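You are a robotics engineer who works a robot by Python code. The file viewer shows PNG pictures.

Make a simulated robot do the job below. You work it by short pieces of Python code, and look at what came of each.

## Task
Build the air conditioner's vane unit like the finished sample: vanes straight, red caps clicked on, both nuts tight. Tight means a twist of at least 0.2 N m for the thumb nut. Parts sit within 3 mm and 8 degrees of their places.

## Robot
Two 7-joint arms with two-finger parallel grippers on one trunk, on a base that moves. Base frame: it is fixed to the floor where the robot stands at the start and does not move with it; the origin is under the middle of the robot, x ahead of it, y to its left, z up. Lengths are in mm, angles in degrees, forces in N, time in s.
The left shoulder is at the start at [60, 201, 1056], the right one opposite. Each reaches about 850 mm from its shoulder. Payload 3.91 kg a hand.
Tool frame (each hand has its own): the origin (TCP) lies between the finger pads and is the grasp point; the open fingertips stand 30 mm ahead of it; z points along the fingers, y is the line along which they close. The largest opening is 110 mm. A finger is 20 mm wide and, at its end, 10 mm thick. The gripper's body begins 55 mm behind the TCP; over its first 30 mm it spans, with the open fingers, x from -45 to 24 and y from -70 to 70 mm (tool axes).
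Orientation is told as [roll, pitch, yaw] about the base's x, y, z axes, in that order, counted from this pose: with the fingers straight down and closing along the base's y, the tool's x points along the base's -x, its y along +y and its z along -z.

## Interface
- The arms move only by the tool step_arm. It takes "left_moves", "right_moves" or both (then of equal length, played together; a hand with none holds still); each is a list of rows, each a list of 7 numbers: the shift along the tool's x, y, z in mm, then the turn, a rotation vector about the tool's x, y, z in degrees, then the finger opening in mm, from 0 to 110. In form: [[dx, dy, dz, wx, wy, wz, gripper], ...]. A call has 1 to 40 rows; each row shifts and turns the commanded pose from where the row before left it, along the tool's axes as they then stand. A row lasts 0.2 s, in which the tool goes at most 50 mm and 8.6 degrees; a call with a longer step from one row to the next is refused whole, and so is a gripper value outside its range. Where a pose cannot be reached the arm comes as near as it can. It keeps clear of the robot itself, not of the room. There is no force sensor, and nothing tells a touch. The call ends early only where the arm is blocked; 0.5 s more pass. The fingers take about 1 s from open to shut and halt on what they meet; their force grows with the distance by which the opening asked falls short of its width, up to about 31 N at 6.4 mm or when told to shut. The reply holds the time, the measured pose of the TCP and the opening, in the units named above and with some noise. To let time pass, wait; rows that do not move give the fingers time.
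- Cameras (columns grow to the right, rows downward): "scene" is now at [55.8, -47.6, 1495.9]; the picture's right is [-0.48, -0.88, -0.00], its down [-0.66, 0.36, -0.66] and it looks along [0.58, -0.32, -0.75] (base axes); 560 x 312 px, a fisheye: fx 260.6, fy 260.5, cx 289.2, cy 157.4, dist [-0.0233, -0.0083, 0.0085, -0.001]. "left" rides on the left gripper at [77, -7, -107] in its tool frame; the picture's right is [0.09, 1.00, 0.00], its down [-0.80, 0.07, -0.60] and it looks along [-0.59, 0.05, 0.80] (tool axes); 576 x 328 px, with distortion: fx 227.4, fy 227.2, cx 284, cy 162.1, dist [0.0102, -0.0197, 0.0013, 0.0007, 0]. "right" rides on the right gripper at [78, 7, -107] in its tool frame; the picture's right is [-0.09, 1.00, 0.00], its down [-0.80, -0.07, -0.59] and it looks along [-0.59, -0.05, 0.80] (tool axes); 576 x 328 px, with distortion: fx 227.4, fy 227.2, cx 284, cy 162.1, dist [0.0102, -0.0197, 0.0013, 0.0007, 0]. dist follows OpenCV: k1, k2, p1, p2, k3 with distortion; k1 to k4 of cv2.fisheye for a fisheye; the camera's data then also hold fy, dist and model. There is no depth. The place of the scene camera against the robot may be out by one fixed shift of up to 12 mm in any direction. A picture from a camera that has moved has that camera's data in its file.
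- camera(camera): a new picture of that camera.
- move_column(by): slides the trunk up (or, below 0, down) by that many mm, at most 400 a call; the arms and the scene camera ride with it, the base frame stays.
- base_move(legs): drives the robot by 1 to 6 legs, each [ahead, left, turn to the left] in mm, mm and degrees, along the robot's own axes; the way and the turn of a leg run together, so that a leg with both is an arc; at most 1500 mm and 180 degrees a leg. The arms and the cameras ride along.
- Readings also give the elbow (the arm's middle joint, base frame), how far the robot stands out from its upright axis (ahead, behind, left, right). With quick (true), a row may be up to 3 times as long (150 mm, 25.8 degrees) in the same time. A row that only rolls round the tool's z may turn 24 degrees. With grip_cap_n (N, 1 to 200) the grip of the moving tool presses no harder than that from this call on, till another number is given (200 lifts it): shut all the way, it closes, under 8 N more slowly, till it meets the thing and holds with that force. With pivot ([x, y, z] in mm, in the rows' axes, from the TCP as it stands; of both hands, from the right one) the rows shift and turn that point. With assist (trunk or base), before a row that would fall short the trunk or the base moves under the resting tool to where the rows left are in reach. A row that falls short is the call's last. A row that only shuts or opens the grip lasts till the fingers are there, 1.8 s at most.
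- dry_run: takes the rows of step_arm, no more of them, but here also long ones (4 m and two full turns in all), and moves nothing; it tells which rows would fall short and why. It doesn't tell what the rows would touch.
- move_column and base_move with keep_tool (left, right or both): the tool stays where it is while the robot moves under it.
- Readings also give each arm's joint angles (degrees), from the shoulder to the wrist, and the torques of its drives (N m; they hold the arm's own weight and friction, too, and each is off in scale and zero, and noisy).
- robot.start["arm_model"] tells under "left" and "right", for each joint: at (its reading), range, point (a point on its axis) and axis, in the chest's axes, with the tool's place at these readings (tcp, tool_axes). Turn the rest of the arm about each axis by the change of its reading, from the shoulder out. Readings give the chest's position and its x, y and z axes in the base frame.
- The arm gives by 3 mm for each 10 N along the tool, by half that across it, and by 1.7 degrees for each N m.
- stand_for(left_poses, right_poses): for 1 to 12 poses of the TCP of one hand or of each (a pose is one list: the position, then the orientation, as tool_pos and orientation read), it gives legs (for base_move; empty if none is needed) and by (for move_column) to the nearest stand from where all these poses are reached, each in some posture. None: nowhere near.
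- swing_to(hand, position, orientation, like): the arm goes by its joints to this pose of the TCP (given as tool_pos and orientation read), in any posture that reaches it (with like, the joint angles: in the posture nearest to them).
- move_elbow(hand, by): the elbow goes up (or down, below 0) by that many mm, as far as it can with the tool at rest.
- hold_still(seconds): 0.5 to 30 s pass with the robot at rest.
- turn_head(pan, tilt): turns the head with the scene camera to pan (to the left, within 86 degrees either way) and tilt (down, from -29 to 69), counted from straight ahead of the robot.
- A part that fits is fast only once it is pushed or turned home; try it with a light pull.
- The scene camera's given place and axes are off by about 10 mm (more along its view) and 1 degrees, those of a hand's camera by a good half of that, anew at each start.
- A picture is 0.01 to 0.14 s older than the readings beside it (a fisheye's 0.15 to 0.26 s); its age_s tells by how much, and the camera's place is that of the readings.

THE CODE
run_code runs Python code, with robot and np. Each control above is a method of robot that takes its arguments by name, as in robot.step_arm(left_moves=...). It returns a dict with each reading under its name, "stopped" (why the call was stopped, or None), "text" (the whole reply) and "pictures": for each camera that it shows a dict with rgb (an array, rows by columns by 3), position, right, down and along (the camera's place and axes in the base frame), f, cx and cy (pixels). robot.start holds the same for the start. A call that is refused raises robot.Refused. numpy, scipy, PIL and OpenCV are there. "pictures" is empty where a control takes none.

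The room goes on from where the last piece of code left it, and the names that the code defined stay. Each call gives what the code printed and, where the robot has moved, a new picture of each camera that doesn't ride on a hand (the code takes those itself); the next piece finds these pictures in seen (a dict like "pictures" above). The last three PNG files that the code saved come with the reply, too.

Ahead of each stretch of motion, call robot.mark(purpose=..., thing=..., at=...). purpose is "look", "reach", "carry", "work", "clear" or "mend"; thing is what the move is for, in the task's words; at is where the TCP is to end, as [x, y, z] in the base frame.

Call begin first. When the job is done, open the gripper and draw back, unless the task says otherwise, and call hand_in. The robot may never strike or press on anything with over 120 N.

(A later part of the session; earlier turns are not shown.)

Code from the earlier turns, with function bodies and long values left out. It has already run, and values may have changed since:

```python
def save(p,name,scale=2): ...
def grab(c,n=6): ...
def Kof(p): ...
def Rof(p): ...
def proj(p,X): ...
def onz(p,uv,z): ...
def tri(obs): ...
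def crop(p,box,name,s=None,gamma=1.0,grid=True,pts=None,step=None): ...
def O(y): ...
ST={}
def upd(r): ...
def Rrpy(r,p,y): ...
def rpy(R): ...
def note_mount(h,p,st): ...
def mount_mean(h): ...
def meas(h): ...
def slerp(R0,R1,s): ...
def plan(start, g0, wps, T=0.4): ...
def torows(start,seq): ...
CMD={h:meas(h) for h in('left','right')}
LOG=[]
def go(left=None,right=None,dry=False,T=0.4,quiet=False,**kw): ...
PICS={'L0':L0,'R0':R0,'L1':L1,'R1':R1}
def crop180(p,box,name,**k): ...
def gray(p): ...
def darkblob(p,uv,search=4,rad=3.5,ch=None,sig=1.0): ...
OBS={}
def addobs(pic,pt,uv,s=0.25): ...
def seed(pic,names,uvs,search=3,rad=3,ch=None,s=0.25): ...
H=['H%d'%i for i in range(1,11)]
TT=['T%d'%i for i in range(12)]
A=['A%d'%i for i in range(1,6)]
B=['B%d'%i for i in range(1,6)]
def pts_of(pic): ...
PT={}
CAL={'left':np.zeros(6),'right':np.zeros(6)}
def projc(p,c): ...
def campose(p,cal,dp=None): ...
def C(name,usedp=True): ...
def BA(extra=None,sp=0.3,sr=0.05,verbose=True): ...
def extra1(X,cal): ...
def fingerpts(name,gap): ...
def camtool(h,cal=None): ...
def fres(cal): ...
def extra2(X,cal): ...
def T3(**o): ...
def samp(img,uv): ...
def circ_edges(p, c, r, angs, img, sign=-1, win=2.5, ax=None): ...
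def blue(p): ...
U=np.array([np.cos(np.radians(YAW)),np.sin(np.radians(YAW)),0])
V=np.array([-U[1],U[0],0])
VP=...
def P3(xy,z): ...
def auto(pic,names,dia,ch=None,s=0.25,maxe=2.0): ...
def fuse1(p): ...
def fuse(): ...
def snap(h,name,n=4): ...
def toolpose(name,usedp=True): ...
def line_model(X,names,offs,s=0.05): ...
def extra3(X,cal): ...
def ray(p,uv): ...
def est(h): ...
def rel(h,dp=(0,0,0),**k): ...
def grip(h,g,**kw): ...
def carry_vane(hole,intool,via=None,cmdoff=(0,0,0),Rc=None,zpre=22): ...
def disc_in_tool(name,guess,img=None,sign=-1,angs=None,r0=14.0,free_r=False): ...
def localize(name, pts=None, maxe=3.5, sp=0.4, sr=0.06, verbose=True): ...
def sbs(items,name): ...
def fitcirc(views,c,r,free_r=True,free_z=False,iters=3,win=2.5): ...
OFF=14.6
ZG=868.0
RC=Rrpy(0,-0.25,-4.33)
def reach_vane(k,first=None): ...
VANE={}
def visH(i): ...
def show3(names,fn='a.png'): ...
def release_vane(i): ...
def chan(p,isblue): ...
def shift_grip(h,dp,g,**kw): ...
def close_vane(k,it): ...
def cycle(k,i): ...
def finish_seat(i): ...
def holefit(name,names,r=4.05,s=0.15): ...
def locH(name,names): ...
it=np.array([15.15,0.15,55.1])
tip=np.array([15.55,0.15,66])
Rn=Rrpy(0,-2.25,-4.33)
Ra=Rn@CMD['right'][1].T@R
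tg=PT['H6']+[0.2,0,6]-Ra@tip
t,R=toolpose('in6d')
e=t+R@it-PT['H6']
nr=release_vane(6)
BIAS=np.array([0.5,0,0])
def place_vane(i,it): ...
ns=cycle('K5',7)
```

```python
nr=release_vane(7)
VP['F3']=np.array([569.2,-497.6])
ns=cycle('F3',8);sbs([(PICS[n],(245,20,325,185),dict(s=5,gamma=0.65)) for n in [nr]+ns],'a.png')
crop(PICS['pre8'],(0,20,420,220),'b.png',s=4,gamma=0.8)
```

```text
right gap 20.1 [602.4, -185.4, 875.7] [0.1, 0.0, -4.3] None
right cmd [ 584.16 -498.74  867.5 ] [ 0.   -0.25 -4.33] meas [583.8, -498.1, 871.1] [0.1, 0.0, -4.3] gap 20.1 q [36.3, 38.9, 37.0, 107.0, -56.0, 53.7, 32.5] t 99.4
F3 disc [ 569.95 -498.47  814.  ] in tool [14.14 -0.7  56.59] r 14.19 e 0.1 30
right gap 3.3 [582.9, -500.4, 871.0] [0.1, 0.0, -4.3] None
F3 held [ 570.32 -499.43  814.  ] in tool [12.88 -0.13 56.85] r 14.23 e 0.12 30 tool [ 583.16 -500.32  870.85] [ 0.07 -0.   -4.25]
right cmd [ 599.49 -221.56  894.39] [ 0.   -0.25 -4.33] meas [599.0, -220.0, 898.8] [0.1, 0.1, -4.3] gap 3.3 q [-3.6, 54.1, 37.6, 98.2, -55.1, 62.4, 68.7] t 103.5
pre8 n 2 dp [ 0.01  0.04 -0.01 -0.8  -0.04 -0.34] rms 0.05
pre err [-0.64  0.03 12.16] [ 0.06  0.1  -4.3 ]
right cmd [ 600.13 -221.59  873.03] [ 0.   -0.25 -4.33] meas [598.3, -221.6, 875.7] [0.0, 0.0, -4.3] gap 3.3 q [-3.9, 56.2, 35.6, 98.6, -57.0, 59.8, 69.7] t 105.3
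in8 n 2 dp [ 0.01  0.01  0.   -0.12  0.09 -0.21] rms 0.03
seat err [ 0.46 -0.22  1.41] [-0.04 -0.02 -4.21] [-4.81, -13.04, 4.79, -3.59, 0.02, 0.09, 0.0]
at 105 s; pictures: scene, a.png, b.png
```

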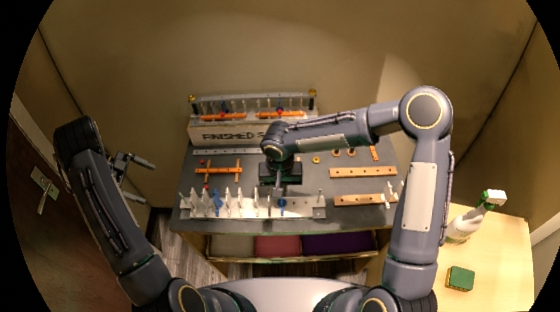

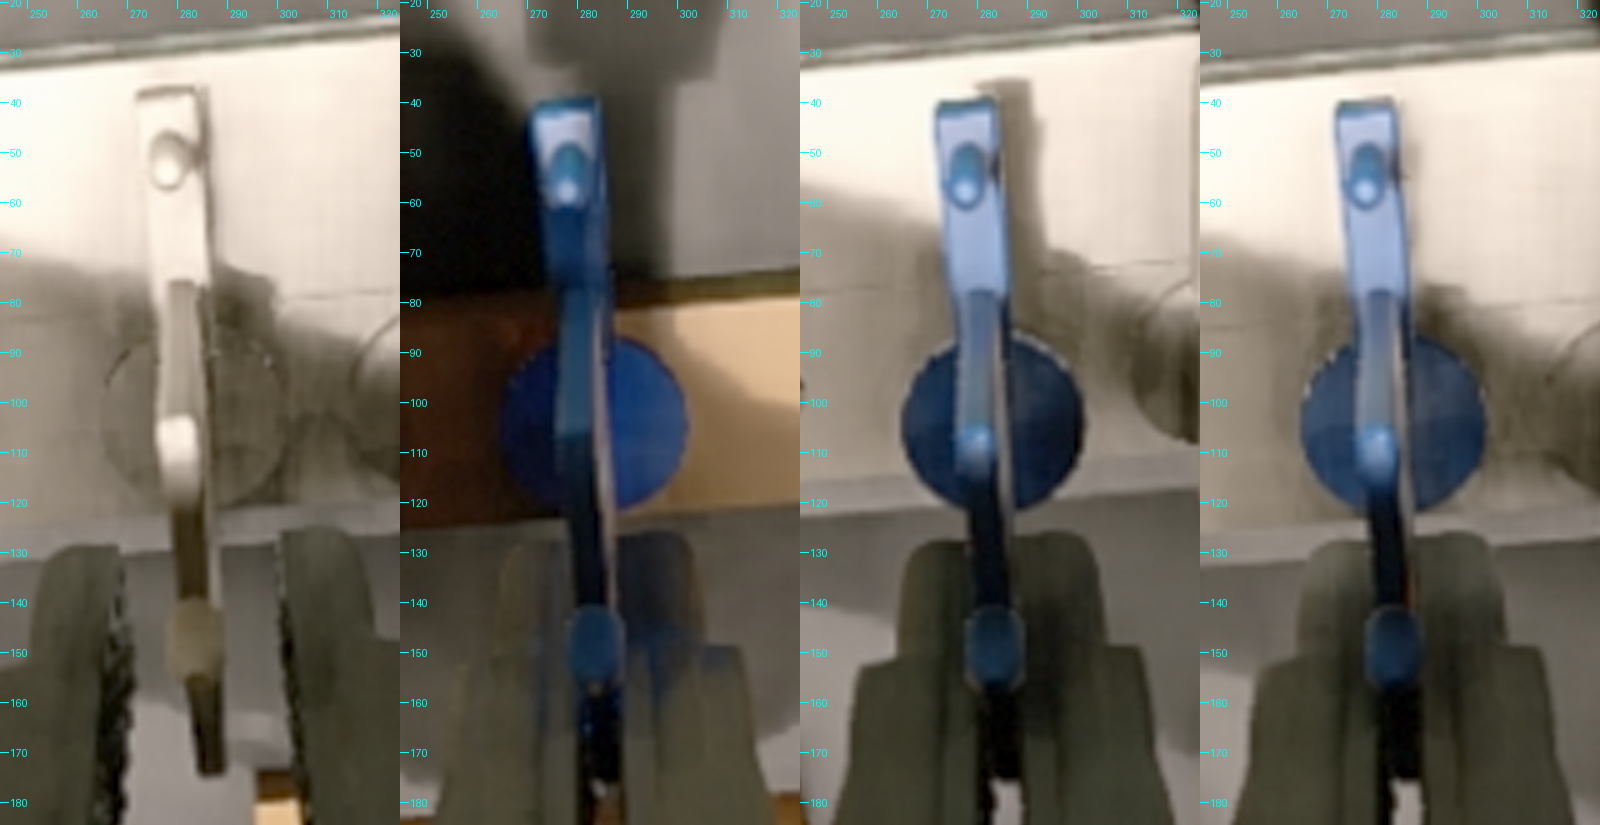

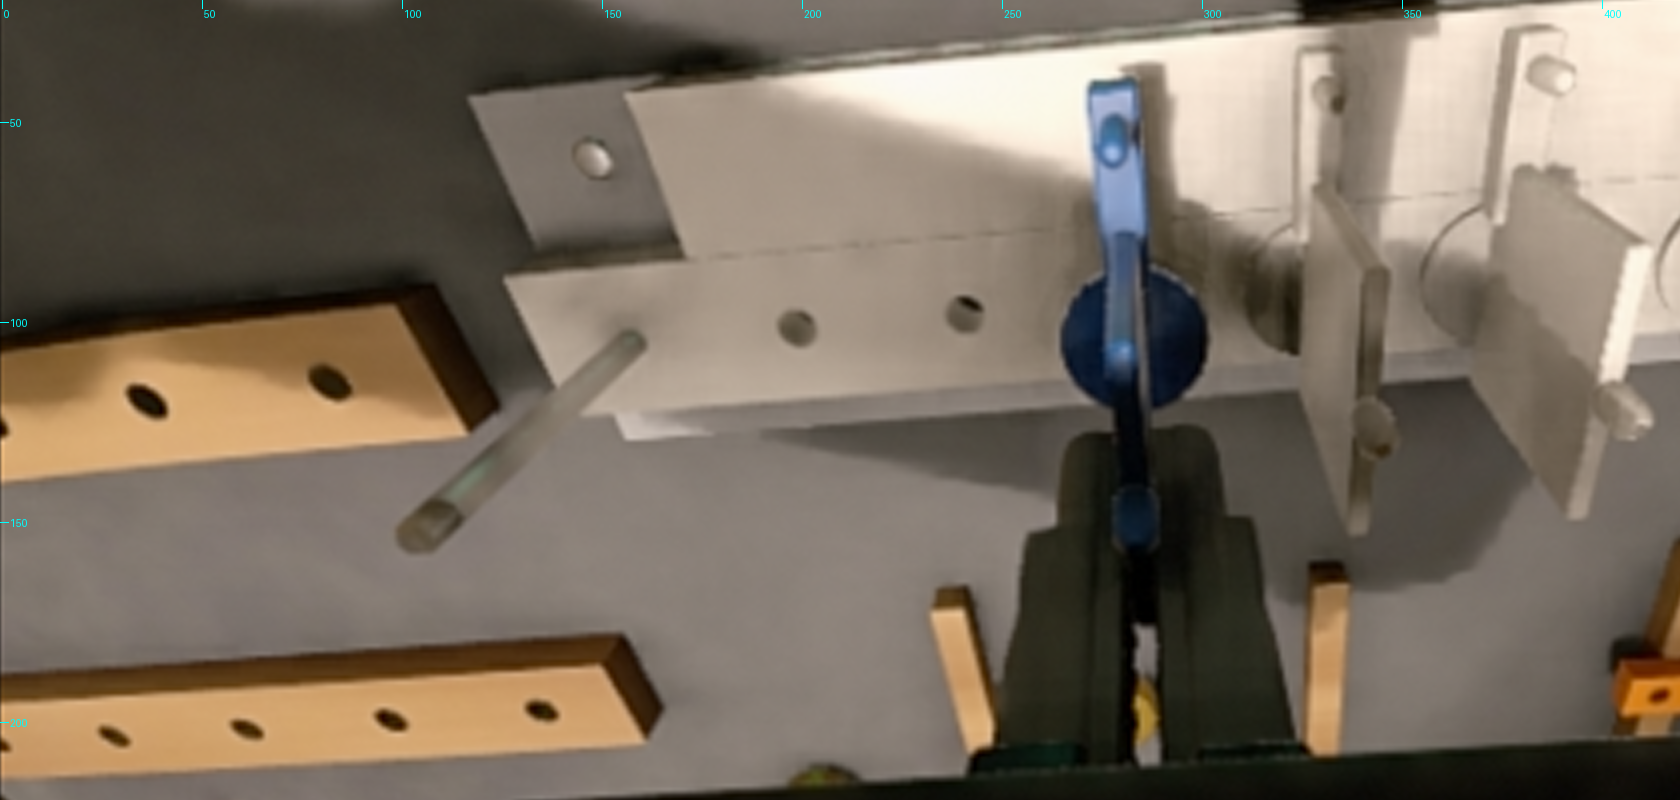

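```python
RF=['RF%d'%i for i in range(1,6)];RK=['RK%d'%i for i in range(1,6)]
for i in range(5):
    PT[RF[i]]=P3(VP['F%d'%(i+1)],812);PT[RK[i]]=P3(VP['K%d'%(i+1)],812)
def addholes(name,names,r=4.05,maxe=3.5,ch=None,s=0.15,tol=0.35,verbose=False):
    p=C(name);img=gray(p) if ch is None else np.asarray(p['rgb'],float)[:,:,ch];got=[]
    for n in names:
        if n not in PT: continue
        uv=proj(p,PT[n]);dep=(PT[n]-p['position'])@p['along']
        if dep<20 or not(8<uv[0]<568 and 8<uv[1]<320): continue
        rad=r*227/dep;b=darkblob(p,uv,max(2.5,rad),rad*1.3+0.8,ch,sig=max(1,rad/2))
        if b is None or np.linalg.norm(b[0]-uv)>maxe: continue
        try: c,rr,e,E=fitcirc([(p,img,np.arange(0,360,15),1)],onz(p,b[0],PT[n][2]),r,win=1.5,iters=2)
        except Exception: continue
        if verbose: print(name,n,round(rr,2),round(e,2),len(E[0]))
        if e<0.15 and len(E[0])>19 and abs(rr-r)<tol: addobs(name,n,proj(p,c),s);got.append(n)
    return got
for n in list(PICS):
    if PICS[n]['cam']=='right' and n not in('R0','R1'):
        names=[]
        if n[:3]=='pre' or n[:2] in('in','m6') or n[:3]=='rel':
            i=int([c for c in n if c.isdigit()][0]);names=H[i:]+['RF1','RF2']+(['RF3'] if i>=8 else [])+RK[:4 if i<7 else 5]
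        elif n[:2] in('g_','c_'): names=H[8:]+(RF[:2] if n[2:]=='F3' else RF[:1] if n[2:]=='F2' else RK[:int(n[3])-1])
        else: names=[b for (a,b) in OBS if a==n and b[0]=='H']
        if n[0]!='R':
            for k in [k for k in OBS if k[0]==n]: del OBS[k]
        print(n,addholes(n,names),end='; ')
for n in ['g_K1','c_K1']: print(addholes(n,TT[9:],r=3.5,verbose=True)) 
import time;t0=time.time()
def extra4(X,cal):
    r=extra3(X,cal);z=[X[n][2] for n in RF+RK if n in X];return r+list((np.array(z)-np.mean(z))/0.1)
sd=BA(extra4,sp=0.4,sr=0.06);print(time.time()-t0)
for n in ['H1','H5','H6','H10']+RF+RK: print(n,PT[n],sd.get(n))
```

```text
R2 ['H10', 'H9', 'H8', 'H7', 'H6', 'H5', 'H4']; R3 ['H6', 'H7', 'H8', 'H9', 'H10']; R4 ['H8', 'H9', 'H10']; R5 ['H8', 'H9', 'H10']; R6 ['H2', 'H3', 'H4', 'H5', 'H6', 'H7']; R7 ['H2', 'H3', 'H4', 'H5', 'H6', 'H7']; R8 ['H2', 'H3', 'H4', 'H5', 'H6']; R9 ['H2', 'H3', 'H4', 'H5', 'H6']; g_K1 []; c_K1 []; pre2 ['H3', 'H4', 'H5', 'H6', 'H7', 'H8']; in2 ['H3', 'H4', 'H5', 'H6', 'H7']; rel2 ['H3', 'H4', 'H5', 'H6', 'H7']; g_F2 ['H9', 'H10']; c_F2 ['H9', 'H10']; pre3 ['H4', 'H5', 'H6', 'H7', 'H8', 'H9']; in3 ['H4', 'H5', 'H6', 'H7', 'H8']; rel3 ['H4', 'H5', 'H6', 'H7', 'H8', 'H9']; g_K2 []; c_K2 []; pre4 ['H5', 'H6', 'H7', 'H8', 'H9', 'H10']; in4 ['H5', 'H6', 'H7', 'H8', 'H9', 'H10']; rel4 ['H5', 'H6', 'H7', 'H8', 'H9', 'H10']; g_K3 []; c_K3 []; pre5 ['H6', 'H7', 'H8', 'H9', 'H10', 'RK2']; in5 ['H6', 'H7', 'H8', 'H9', 'H10', 'RK1']; in5b ['H6', 'H7', 'H8', 'H9', 'H10']; rel5 ['H6', 'H7', 'H8', 'H9', 'H10']; g_K4 []; c_K4 []; pre6 ['H7', 'H8', 'H9', 'H10', 'RK2']; in6 ['H7', 'H8', 'H9', 'H10', 'RK1']; m6 ['H7', 'H8', 'H9', 'H10', 'RK2']; m6b ['H7', 'H8', 'H9', 'H10', 'RK2']; m6c ['H7', 'H8', 'H9', 'H10', 'RK1']; in6d ['H7', 'H8', 'H9', 'H10'];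 rel6 ['H7', 'H8', 'H9', 'H10']; g_K5 []; c_K5 []; pre7 ['H8', 'H9', 'H10']; in7 ['H8', 'H9', 'H10']; rel7 ['H8', 'H9', 'H10']; g_F3 []; c_F3 []; pre8 ['H9', 'H10']; in8 ['H9', 'H10']; g_K1 T9 3.5 0.07 24
['T9']
c_K1 T9 3.53 0.08 24
['T9']
cost 98.27257919726935 873
L [ 1.02  0.29 -0.83 -0.75 -4.62 -0.53] [0.09 0.08 0.07 0.45 0.43 0.52]
R [-0.2   0.36 -0.11 -1.9  -2.82 -1.48] [0.07 0.03 0.03 0.19 0.27 0.47]
L0 rms 0.09 [-0.01  0.   -0.03 -0.04 -0.09  0.01] []
L1 rms 0.09 [-0.03 -0.07 -0.02  0.17 -0.3   0.22] []
L3 rms 0.18 [ 0.13  0.    0.09  0.62  0.68 -0.93] []
R0 rms 0.12 [ 0.04  0.03  0.06 -0.06  0.41 -0.09] []
R1 rms 0.09 [-0.01 -0.02 -0.03  0.31  0.05  0.06] []
R2 rms 0.06 [ 0.   -0.02 -0.03  0.16 -0.16 -0.13] []
R3 rms 0.05 [ 0.07 -0.01 -0.01 -0.08  0.12  0.49] []
R4 rms 0.05 [ 0.01 -0.    0.03 -0.06 -0.05  0.19] []
R5 rms 0.06 [ 0.    0.    0.03 -0.1  -0.04  0.1 ] []
R6 rms 0.08 [-0.06 -0.04  0.02  0.31  0.08  0.42] []
R7 rms 0.04 [-0.02 -0.02  0.02  0.4  -0.06  0.07] []
R8 rms 0.03 [-0.   -0.01  0.01  0.13  0.34  0.19] []
R9 rms 0.04 [-0.04 -0.04  0.    0.53 -0.2   0.41] []
c_F2 rms 0.02 [-0.01 -0.02 -0.03  0.34 -0.14 -0.05] []
c_K1 rms 0.03 [ 0.02 -0.02  0.    0.12  0.12  0.23] []
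g_F2 rms 0.02 [-0.   -0.01 -0.02  0.22 -0.06  0.02] []
g_K1 rms 0.02 [ 0.02 -0.02  0.01  0.06  0.14  0.18] []
in2 rms 0.06 [-0.04  0.03 -0.02 -0.63  0.31  0.32] []
in3 rms 0.04 [ 0.03  0.01  0.02 -0.03  0.55 -0.17] []
in4 rms 0.05 [ 0.01  0.01  0.03 -0.09 -0.64 -0.36] []
in5 rms 0.06 [ 0.02 -0.01 -0.    0.24 -0.29 -0.55] []
in5b rms 0.06 [ 0.03 -0.02 -0.01  0.34  0.92  0.05] []
in6 rms 0.06 [-0.    0.01 -0.02 -0.39  0.42  0.21] []
in6d rms 0.04 [-0.01  0.03 -0.01 -0.44 -0.15 -0.11] []
in7 rms 0.08 [-0.01  0.01 -0.   -0.11 -0.58 -0.29] []
in8 rms 0.03 [ 0.01 -0.01  0.01  0.25  0.11 -0.04] []
m6 rms 0.04 [-0.03  0.02  0.01 -0.48 -0.36 -0.15] []
m6b rms 0.04 [-0.01  0.   -0.04 -0.21  0.22  0.31] []
m6c rms 0.04 [ 0.02  0.02 -0.01 -0.08 -0.17 -0.18] []
pre2 rms 0.06 [ 0.02 -0.02  0.    0.37 -0.02 -0.21] []
pre3 rms 0.04 [-0.    0.02  0.   -0.19 -0.66 -0.4 ] []
pre4 rms 0.03 [ 0.02  0.02  0.   -0.18  0.32 -0.15] []
pre5 rms 0.02 [ 0.02  0.01 -0.01 -0.02 -0.06  0.  ] []
pre6 rms 0.05 [-0.03 -0.03 -0.02  0.34 -0.36  0.44] []
pre7 rms 0.09 [-0.02  0.   -0.02 -0.11 -0.1   0.27] []
pre8 rms 0.04 [ 0.01  0.03 -0.01 -0.36 -0.02 -0.19] []
rel2 rms 0.04 [-0.    0.01  0.01 -0.1   0.62  0.07] []
rel3 rms 0.04 [ 0.02  0.01  0.04 -0.01  0.53 -0.26] []
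rel4 rms 0.05 [ 0.03  0.02  0.   -0.2   0.62 -0.29] []
rel5 rms 0.04 [-0.04  0.02 -0.02 -0.44 -0.47  0.12] []
rel6 rms 0.07 [-0.05  0.02 -0.01 -0.4  -0.91  0.08] []
rel7 rms 0.06 [-0.02  0.01 -0.   -0.11 -0.55 -0.18] []
38.415855407714844
H1 [605.55  43.22 818.23] [0.3  0.2  0.43]
H5 [ 594.46 -100.35  818.24] [0.28 0.2  0.43]
H6 [ 590.75 -148.2   818.22] [0.28 0.2  0.43]
H10 [ 579.69 -291.76  818.24] [0.29 0.2  0.43]
RF1 [ 576.2 -403.7  812. ] None
RF2 [ 572.92 -451.9   812.  ] None
RF3 [ 569.2 -497.6  812. ] None
RF4 [ 566.76 -544.46  812.  ] None
RF5 [ 562.8  -591.54  812.  ] None
RK1 [ 680.33 -411.34  813.6 ] [1.04 1.84 1.17]
RK2 [ 676.79 -458.41  813.6 ] [0.97 1.97 1.18]
RK3 [ 674.68 -505.75  812.  ] None
RK4 [ 671.02 -552.77  812.  ] None
RK5 [ 667.73 -599.67  812.  ] None
at 105 s; pictures: none, as the robot has not moved
```

```python
addholes('pre8',RF[:2]+RK,verbose=True,tol=1);addholes('g_F3',RF[:2],verbose=True,tol=1)
for n in ['pre6','in6d','m6','m6b','m6c','pre7','in7','rel7','pre8','in8','g_F2','c_F2','g_F3','c_F3','g_K2','g_K3','g_K4','g_K5']:
    if n[:2] in('g_','c_'): names=(RF[:2] if n[2:]=='F3' else RF[:1] if n[2:]=='F2' else RK[:int(n[3])-1])
    else: names=RF[:2]+RK[:4]
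    print(n,addholes(n,names,r=4.4,tol=0.5,s=0.2),end='; ')
sd=BA(extra4,sp=0.4,sr=0.06,verbose=False)
for n in ['H1','H5','H6','H10']+RF+RK: print(n,PT[n],sd.get(n))
print(CAL)
```

```text
pre8 RF1 4.54 0.07 24
pre8 RF2 4.58 0.07 24
pre8 RK1 4.46 0.11 24
pre8 RK2 4.46 0.07 24
pre8 RK3 4.5 0.04 24
pre8 RK4 4.45 0.1 24
g_F3 RF1 4.7 0.04 24
g_F3 RF2 4.65 0.07 24
pre6 ['RF1', 'RK1', 'RK2', 'RK3']; in6d ['RK2']; m6 ['RF1', 'RK1', 'RK2']; m6b ['RK1', 'RK2']; m6c ['RK1', 'RK2']; pre7 ['RF1', 'RK1', 'RK2', 'RK3']; in7 ['RF1', 'RK1', 'RK2', 'RK3']; rel7 ['RF1', 'RK1', 'RK2', 'RK3']; pre8 ['RF1', 'RF2', 'RK1', 'RK2', 'RK3', 'RK4']; in8 ['RF1', 'RF2', 'RK1', 'RK2', 'RK3', 'RK4']; g_F2 ['RF1']; c_F2 ['RF1']; g_F3 ['RF1', 'RF2']; c_F3 ['RF1', 'RF2']; g_K2 ['RK1']; g_K3 ['RK1', 'RK2']; g_K4 ['RK1', 'RK2', 'RK3']; g_K5 ['RK1', 'RK2', 'RK3', 'RK4']; H1 [605.46  43.24 818.27] [0.3  0.2  0.43]
H5 [ 594.41 -100.34  818.28] [0.28 0.2  0.43]
H6 [ 590.72 -148.19  818.26] [0.28 0.2  0.43]
H10 [ 579.71 -291.75  818.28] [0.28 0.2  0.43]
RF1 [ 576.1  -403.78  813.29] [0.29 0.22 0.45]
RF2 [ 572.48 -450.71  813.31] [0.31 0.25 0.46]
RF3 [ 569.2 -497.6  812. ] None
RF4 [ 566.76 -544.46  812.  ] None
RF5 [ 562.8  -591.54  812.  ] None
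RK1 [ 680.67 -411.88  813.32] [0.32 0.26 0.45]
RK2 [ 677.07 -458.74  813.37] [0.32 0.26 0.45]
RK3 [ 673.46 -505.62  813.38] [0.33 0.27 0.46]
RK4 [ 669.84 -552.49  813.34] [0.35 0.31 0.46]
RK5 [ 667.73 -599.67  812.  ] None
{'left': array([ 1.03,  0.29, -0.85, -0.77, -4.59, -0.52]), 'right': array([-0.16,  0.36, -0.13, -1.92, -2.71, -1.47])}
at 105 s; pictures: none, as the robot has not moved
```

```python
ZD=815.3
def reach_vane(k):
    p0=CMD['right'][0];tg=P3(VP[k],ZG)+OFF*U+[1.2,0,-1.5]
    robot.mark(purpose='reach',thing='white vane',at=list(tg))
    go(right=[dict(p=P3(p0,958),v=150,g=20),dict(p=P3(tg,958),R=RC,v=230),dict(p=tg+[0,0,30],v=120),dict(p=tg,v=80)])
    n='g_'+k;p=snap('right',n,3);addholes(n,RF[:2],r=4.5,tol=0.5,s=0.2);localize(n);t,R=toolpose(n)
    c,it,r,e,E=disc_in_tool(n,R.T@(P3(VP[k],ZD)-t),free_r=True)
    print(k,'disc',c,'in tool',it,'r',round(r,2),'e',round(e,2),len(E));return n,it,E
def close_vane(k,it):
    dy=it[1]-0.2 if abs(it[1]-0.2)>0.8 else 0;dx=(14.6-it[0]) if (it[0]<13.2 or it[0]>17) else 0
    if dx or dy: shift_grip('right',dx*U+dy*V,0)
    else: grip('right',0)
    n='c_'+k;p=snap('right',n,3);addholes(n,RF[:2],r=4.5,tol=0.5,s=0.2);localize(n);t,R=toolpose(n)
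    c,it2,r,e,E=disc_in_tool(n,np.array([it[0]+dx,0.3,(R.T@(P3(VP[k],ZD)-t))[2]]),free_r=True)
    print(k,'held',c,'in tool',it2,'r',round(r,2),'e',round(e,2),len(E),'tool',t,rpy(R));return n,it2,E
def locH(name,names):
    addholes(name,names);addholes(name,RF[:2]+RK[:4],r=4.5,tol=0.5,s=0.2);localize(name)
def place_vane(i,it):
    hole='H%d'%i;carry_vane(hole,it,cmdoff=(1.7,-0.4,-2),zpre=19)
    n='pre%d'%i;snap('right',n,3);locH(n,visH(i))
    t,R=toolpose(n);d=t+R@it;e=t+R@(it+[0,0,11])-PT[hole];print('pre err',e,rpy(R))
    if np.abs(e[:2]).max()>4: print('large error');return None
    dz=PT[hole][2]+2.3-d[2]
    go(right=[rel('right',(-e[0],-e[1],-4),v=12),rel('right',(-e[0],-e[1],dz),v=20)],T=0.2)
    m='in%d'%i;snap('right',m,3);locH(m,visH(i));t,R=toolpose(m);e=t+R@it-PT[hole];print('seat err',e,rpy(R),ST['right_joint torques'])
    VANE[i]=dict(it=it,err=e,R=R)
    return m
VP['F4']=PT['RF2'][:2]-2*47*V[:2];VP['F5']=PT['RF2'][:2]-3*47*V[:2];print(VP['F4'],VP['F5'])
nr=release_vane(8)
ns=cycle('F4',9);sbs([(PICS[n],(245,20,325,185),dict(s=5,gamma=0.65)) for n in [nr]+ns],'a.png')
```

```text
[ 565.14 -544.43] [ 561.47 -591.28]
right gap 20.4 [598.1, -221.8, 876.1] [0.0, 0.0, -4.2] None
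right cmd [ 580.89 -545.57  866.5 ] [ 0.   -0.25 -4.33] meas [578.6, -544.6, 869.5] [0.1, 0.1, -4.3] gap 20.4 q [42.5, 37.8, 37.0, 104.5, -54.6, 53.8, 23.9] t 109.8
g_F4 n 2 dp [-0.03 -0.02 -0.03  0.44 -0.46 -0.02] rms 0.04
F4 disc [ 565.67 -544.55  815.3 ] in tool [13.29  0.39 53.79] r 14.0 e 0.08 30
right gap 3.2 [578.3, -546.1, 867.7] [0.0, 0.1, -4.3] None
c_F4 n 2 dp [ 0.03 -0.04 -0.01  0.47  0.16  0.46] rms 0.06
F4 held [ 565.72 -544.75  815.3 ] in tool [13.06  0.08 53.11] r 13.98 e 0.07 30 tool [ 578.83 -545.84  868.38] [ 0.04  0.1  -4.24]
right cmd [ 597.01 -257.39  890.15] [ 0.   -0.25 -4.33] meas [594.8, -254.1, 893.5] [0.0, 0.1, -4.3] gap 3.2 q [1.5, 51.6, 37.9, 101.9, -56.2, 60.9, 66.4] t 114.3
pre9 n 7 dp [-0.01  0.    0.06  0.3  -0.44 -0.02] rms 0.05
pre err [-0.46  1.29 10.45] [-0.    0.11 -4.23]
right cmd [ 597.47 -258.69  871.  ] [ 0.   -0.25 -4.33] meas [595.5, -258.3, 873.8] [0.3, -0.2, -4.4] gap 3.2 q [1.7, 53.3, 36.1, 102.4, -58.1, 58.3, 67.2] t 116.2
in9 n 7 dp [-0.04 -0.    0.01 -0.05  0.23  0.45] rms 0.06
seat err [ 0.86 -0.56  2.54] [ 0.23 -0.14 -4.29] [-4.22, -13.61, 3.69, -3.24, -0.27, 0.66, 0.0]
at 116 s; pictures: scene, a.png
```

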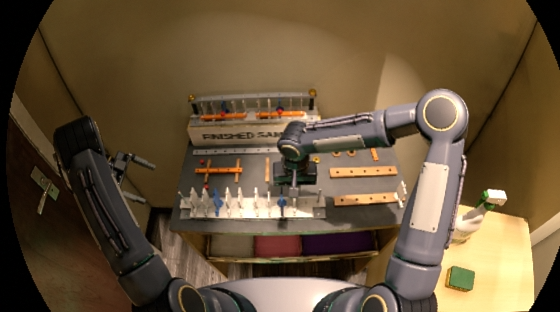

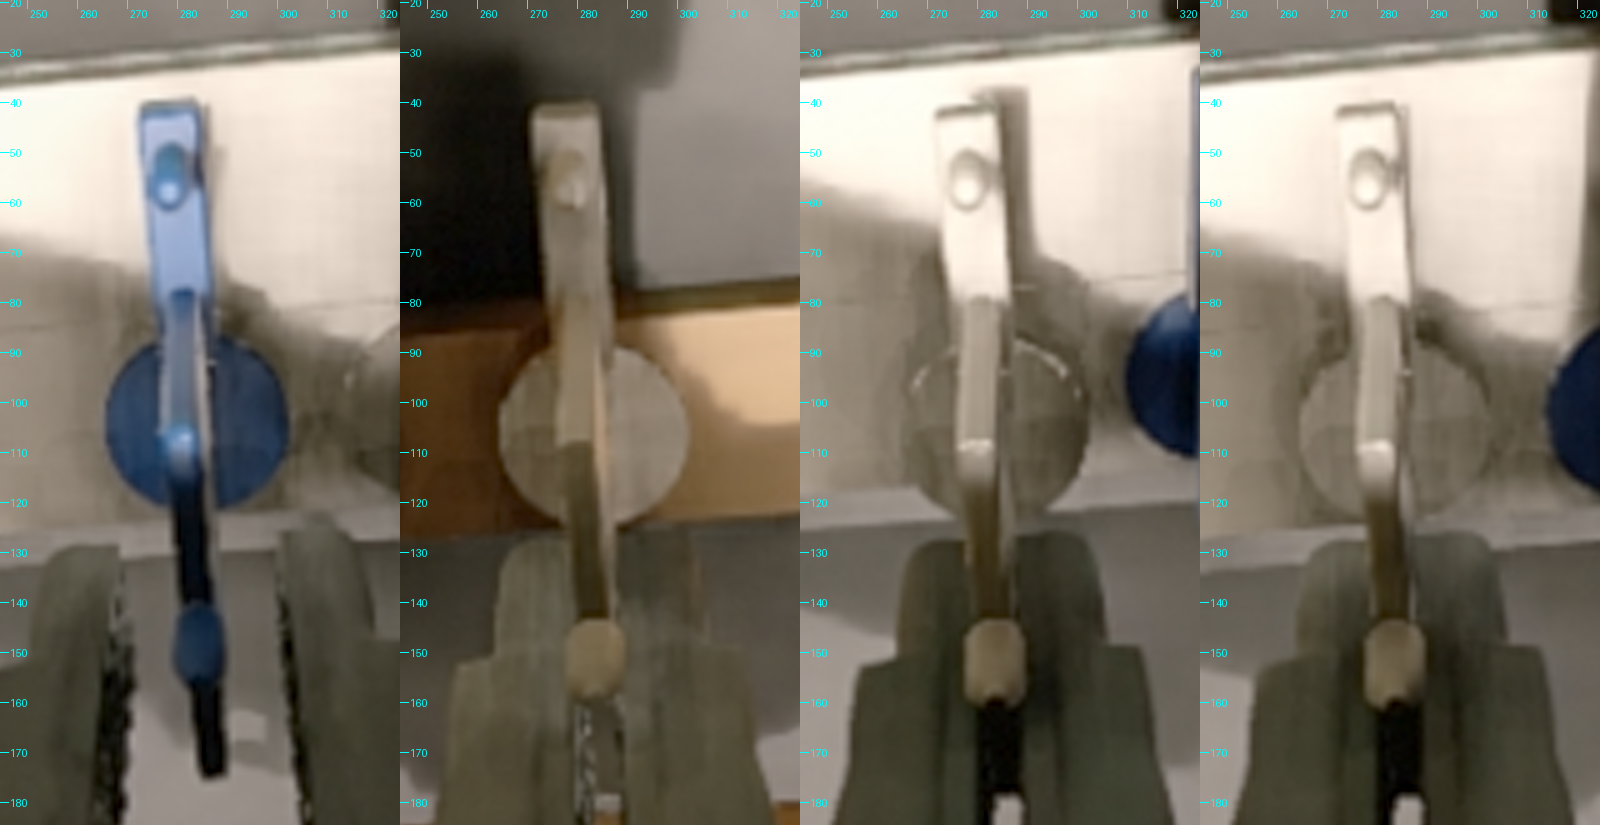

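```python
def place_vane(i,it):
    hole='H%d'%i;carry_vane(hole,it,cmdoff=(1.7,-1.2,-2),zpre=19)
    n='pre%d'%i;snap('right',n,3);locH(n,visH(i))
    t,R=toolpose(n);d=t+R@it;e=t+R@(it+[0,0,11])-PT[hole];print('pre err',e,rpy(R))
    if np.abs(e[:2]).max()>4: print('large error');return None
    dz=PT[hole][2]+2.3-d[2]
    go(right=[rel('right',(-e[0]-0.4,-e[1]*0.8,-4),v=12),rel('right',(-e[0]-0.5,-e[1]*0.8,dz),v=20)],T=0.2)
    m='in%d'%i;snap('right',m,3);locH(m,visH(i));t,R=toolpose(m);e=t+R@it-PT[hole];print('seat err',e,rpy(R),ST['right_joint torques'])
    VANE[i]=dict(it=it,err=e,R=R)
    return m
VP['F5']=VP['F5']+[1.2,-0.5]
nr=release_vane(9)
ns=cycle('F5',10);sbs([(PICS[n],(245,20,325,185),dict(s=5,gamma=0.65)) for n in [nr]+ns],'a.png')
```

```text
right gap 20.2 [595.7, -259.3, 873.8] [0.2, -0.2, -4.4] None
right cmd [ 578.42 -592.92  866.5 ] [ 0.   -0.25 -4.33] meas [575.6, -592.9, 869.3] [0.3, -0.1, -4.4] gap 20.2 q [47.7, 37.3, 36.7, 100.6, -52.2, 54.3, 14.9] t 120.7
g_F5 n 2 dp [ 0.01 -0.01 -0.    0.12 -0.02  0.11] rms 0.05
F5 disc [ 562.18 -591.21  815.3 ] in tool [13.79  0.47 53.89] r 13.97 e 0.11 30
right gap 3.1 [576.1, -591.6, 868.3] [0.2, -0.1, -4.4] None
c_F5 n 2 dp [ 0.   -0.01 -0.    0.08 -0.18  0.07] rms 0.1
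F5 held [ 562.34 -591.12  815.3 ] in tool [13.79  0.06 53.07] r 13.91 e 0.11 30 tool [ 576.   -592.4   868.39] [ 0.21 -0.08 -4.31]
right cmd [ 594.96 -294.13  890.12] [ 0.   -0.25 -4.33] meas [592.2, -292.6, 892.5] [0.2, -0.1, -4.3] gap 3.1 q [7.0, 48.3, 37.9, 105.2, -56.3, 59.2, 62.5] t 125.1
pre10 n 6 dp [-0.05 -0.02  0.01 -0.   -0.41  0.71] rms 0.07
pre err [-1.01 -0.94 10.03] [ 0.17 -0.   -4.28]
right cmd [ 595.47 -293.37  871.39] [ 0.   -0.25 -4.33] meas [593.3, -293.7, 873.9] [0.3, 0.0, -4.4] gap 3.1 q [6.6, 50.3, 36.1, 105.2, -58.2, 57.1, 63.5] t 126.8
in10 n 6 dp [-0.02 -0.02  0.01  0.45 -0.04  0.32] rms 0.07
seat err [ 0.25 -0.34  3.05] [ 0.2   0.01 -4.31] [-4.73, -12.2, 4.23, -3.2, -0.09, 0.12, 0.04]
at 127 s; pictures: scene, a.png
```

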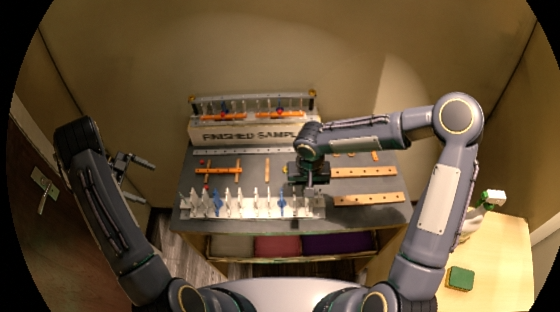

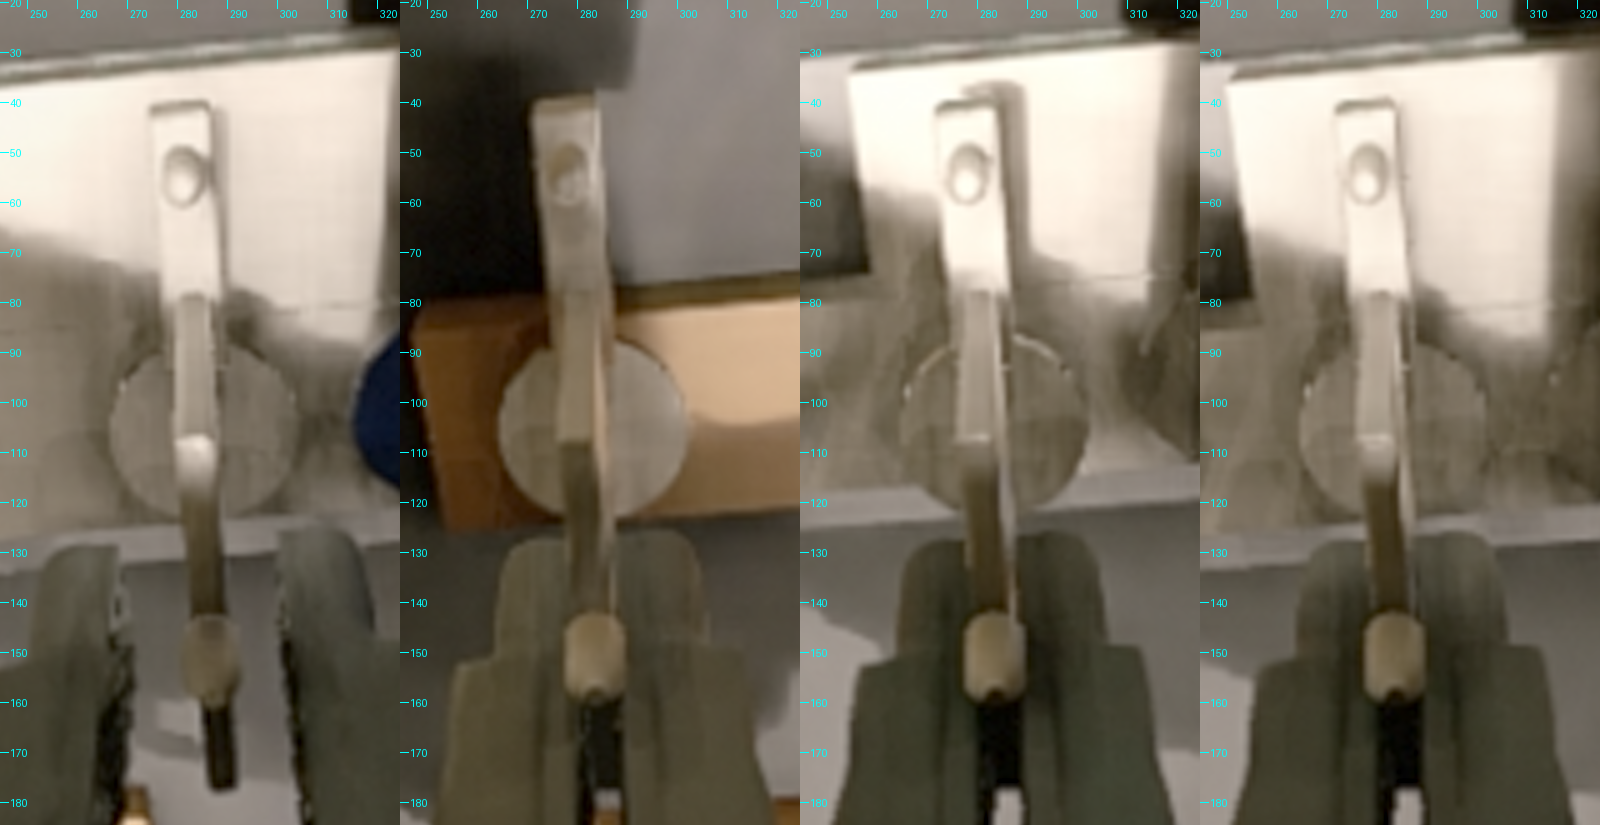

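```python
nr=release_vane(10);locH(nr,[])
crop(PICS['g_K5'],(200,100,520,230),'a.png',s=5);crop(PICS['g_K3'],(80,100,480,230),'b.png',s=4)
crop(PICS[nr],(150,10,576,220),'c.png',s=4,gamma=0.8)
for n in A+B: print(n,PT.get(n))
```

```text
right gap 20.1 [592.9, -293.8, 873.4] [0.2, 0.1, -4.4] None
rel10 n 6 dp [-0.01 -0.03  0.05  0.4   0.11  0.41] rms 0.09
A1 [733.37  51.58 818.63]
A2 [730.4   15.71 818.62]
A3 [727.43 -20.17 818.62]
A4 [724.46 -56.04 818.62]
A5 [721.49 -91.92 818.62]
B1 [ 729.86 -567.55  803.83]
B2 [ 774.7  -563.74  802.  ]
B3 [ 809.6  -565.53  802.01]
B4 [ 847.46 -568.23  802.03]
B5 None
at 128 s; pictures: scene, a.png, b.png, c.png
```

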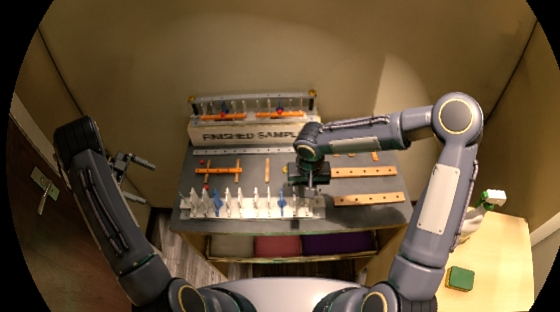

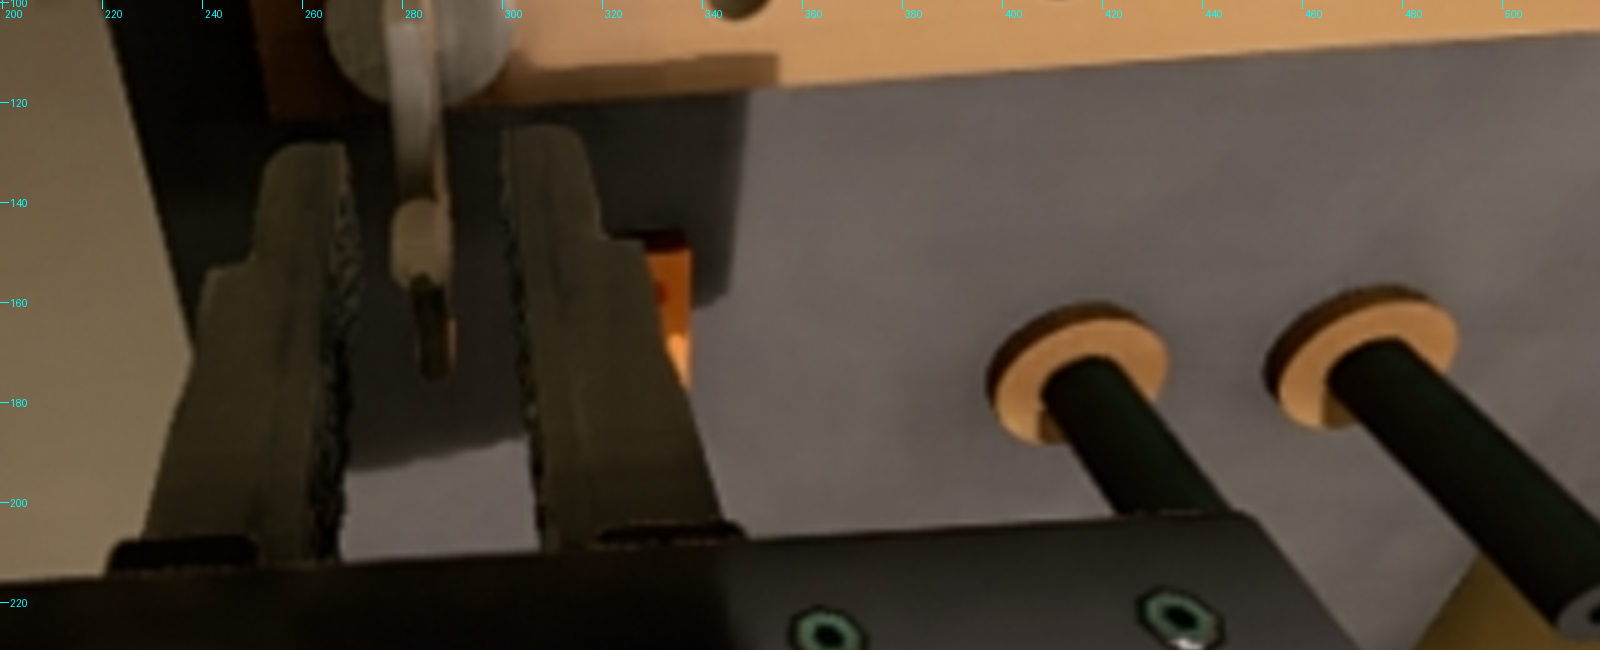

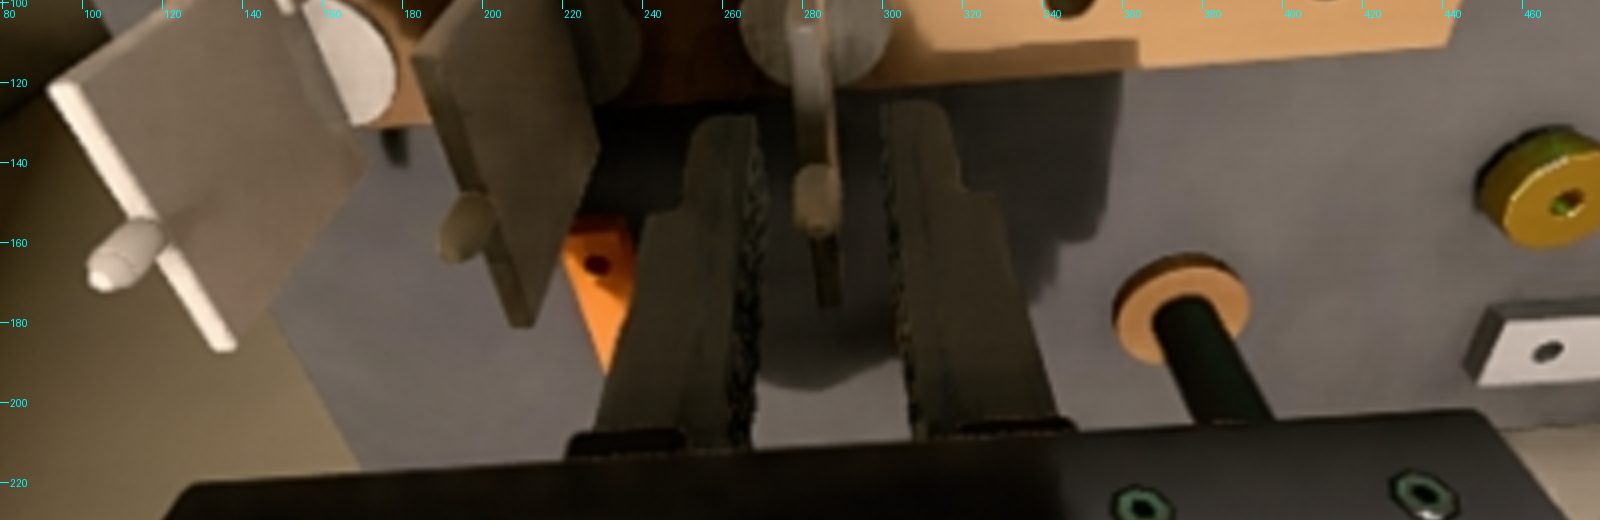

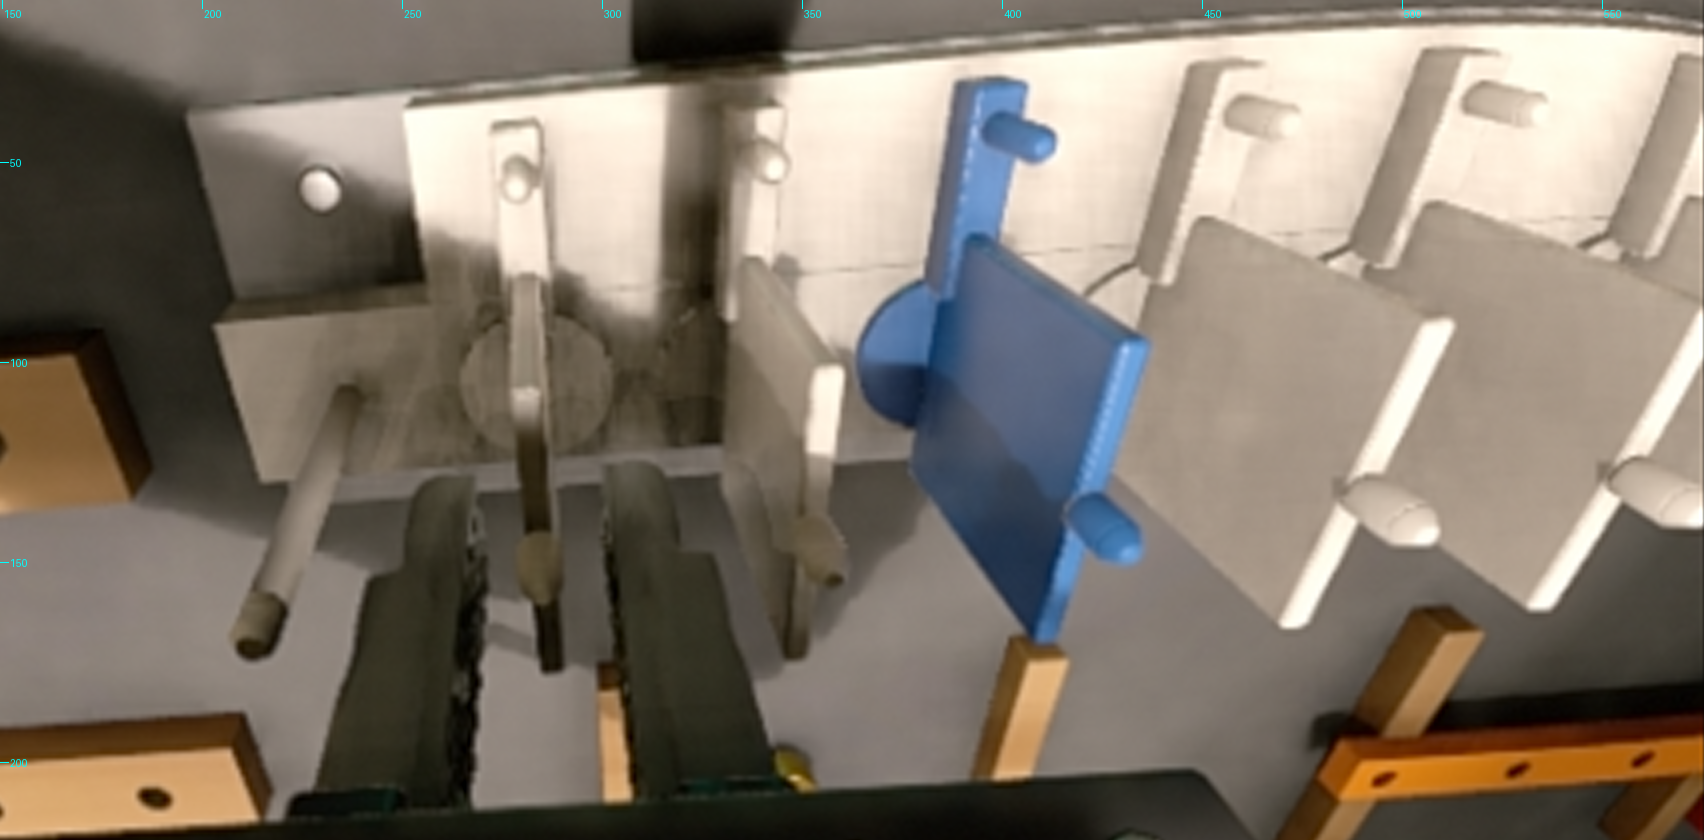

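```python
for n in B[:4]: PT[n]=onz(C('R1'),OBS[('R1',n)][0],806);print(n,PT[n])
dB=PT['B4']-PT['B1'];dB/=np.linalg.norm(dB);PT['B5']=PT['B4']+36*dB;yB=np.degrees(np.arctan2(dB[1],dB[0]));print(yB)
dA=PT['A5']-PT['A1'];dA/=np.linalg.norm(dA);yA=np.degrees(np.arctan2(dA[1],dA[0]));print(yA)
gA=(PT['A2']+PT['A3'])/2;gB=(PT['B2']+PT['B3'])/2
wl=[dict(p=[700,120,960],R=Rrpy(0,-20,yA),g=36),dict(p=P3(gA,930),R=Rrpy(0,0,yA)),dict(p=P3(gA,880),v=100)]
wr=[dict(p=P3(CMD['right'][0],958),v=150),dict(p=P3(gB,930),R=Rrpy(0,-0.25,yB),g=36),dict(p=P3(gB,868),v=100)]
r=go(wl,wr,dry=True)
if 'every row' in r['text']:
    robot.mark(purpose='reach',thing='orange link bars',at=list(P3(gB,868)))
    go(wl,wr)
    snap('left','pA');snap('right','pB')
    crop(PICS['pA'],(0,0,576,240),'a.png',s=3,pts=proj(C('pA'),[PT[n] for n in A+TT]));crop(PICS['pB'],(0,0,576,240),'b.png',s=3,pts=proj(C('pB'),[PT[n] for n in B]))
```

```text
B1 [ 727.09 -567.49  806.  ]
B2 [ 764.93 -568.29  806.  ]
B3 [ 800.47 -569.32  806.  ]
B4 [ 836.53 -570.84  806.  ]
-1.749436092547194
-94.73645139698263
17 rows every row is in reach
left cmd [728.92  -2.23 880.  ] [  0.     0.   -94.74] meas [727.8, -1.5, 881.8] [-0.2, 0.1, -94.6] gap 36.5 q [-32.1, 61.8, -62.0, 85.3, -141.5, -56.4, 60.2] t 132.2
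right cmd [ 782.7  -568.81  868.  ] [-0.   -0.25 -1.75] meas [781.2, -568.0, 869.8] [0.1, 0.1, -1.6] gap 36.3 q [23.5, 65.6, 36.6, 47.5, -54.7, 77.0, 4.8] t 132.2
Traceback (most recent call last):
  File "code48", line 13, in <module>
    crop(PICS['pA'],(0,0,576,240),'a.png',s=3,pts=proj(C('pA'),[PT[n] for n in A+TT]));crop(PICS['pB'],(0,0,576,240),'b.png',s=3,pts=proj(C('pB'),[PT[n] for n in B]))
                                                                ~~^^^
KeyError: 'T10'
at 132 s; pictures: scene
```

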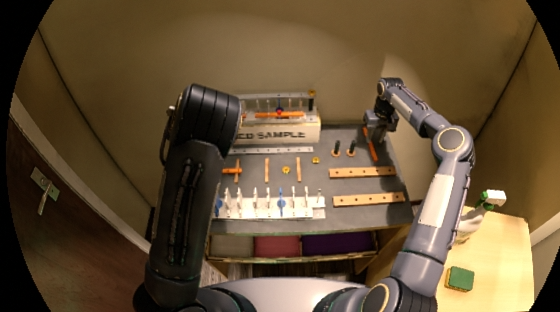

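```python
dT=(PT['T9']-PT['T0']);dT/=np.linalg.norm(dT);PT['T10']=PT['T9']+36*dT;PT['T11']=PT['T9']+72*dT
crop(PICS['pA'],(0,0,576,240),'a.png',s=3,pts=proj(C('pA'),[PT[n] for n in A+TT]));crop(PICS['pB'],(0,0,576,240),'b.png',s=3,pts=proj(C('pB'),[PT[n] for n in B]))
print(ST['left_elbow'],ST['right_elbow'])
```

```text
[490.5, -113.2, 1263.3] [472.9, -584.5, 1144.3]
at 132 s; pictures: a.png, b.png
```

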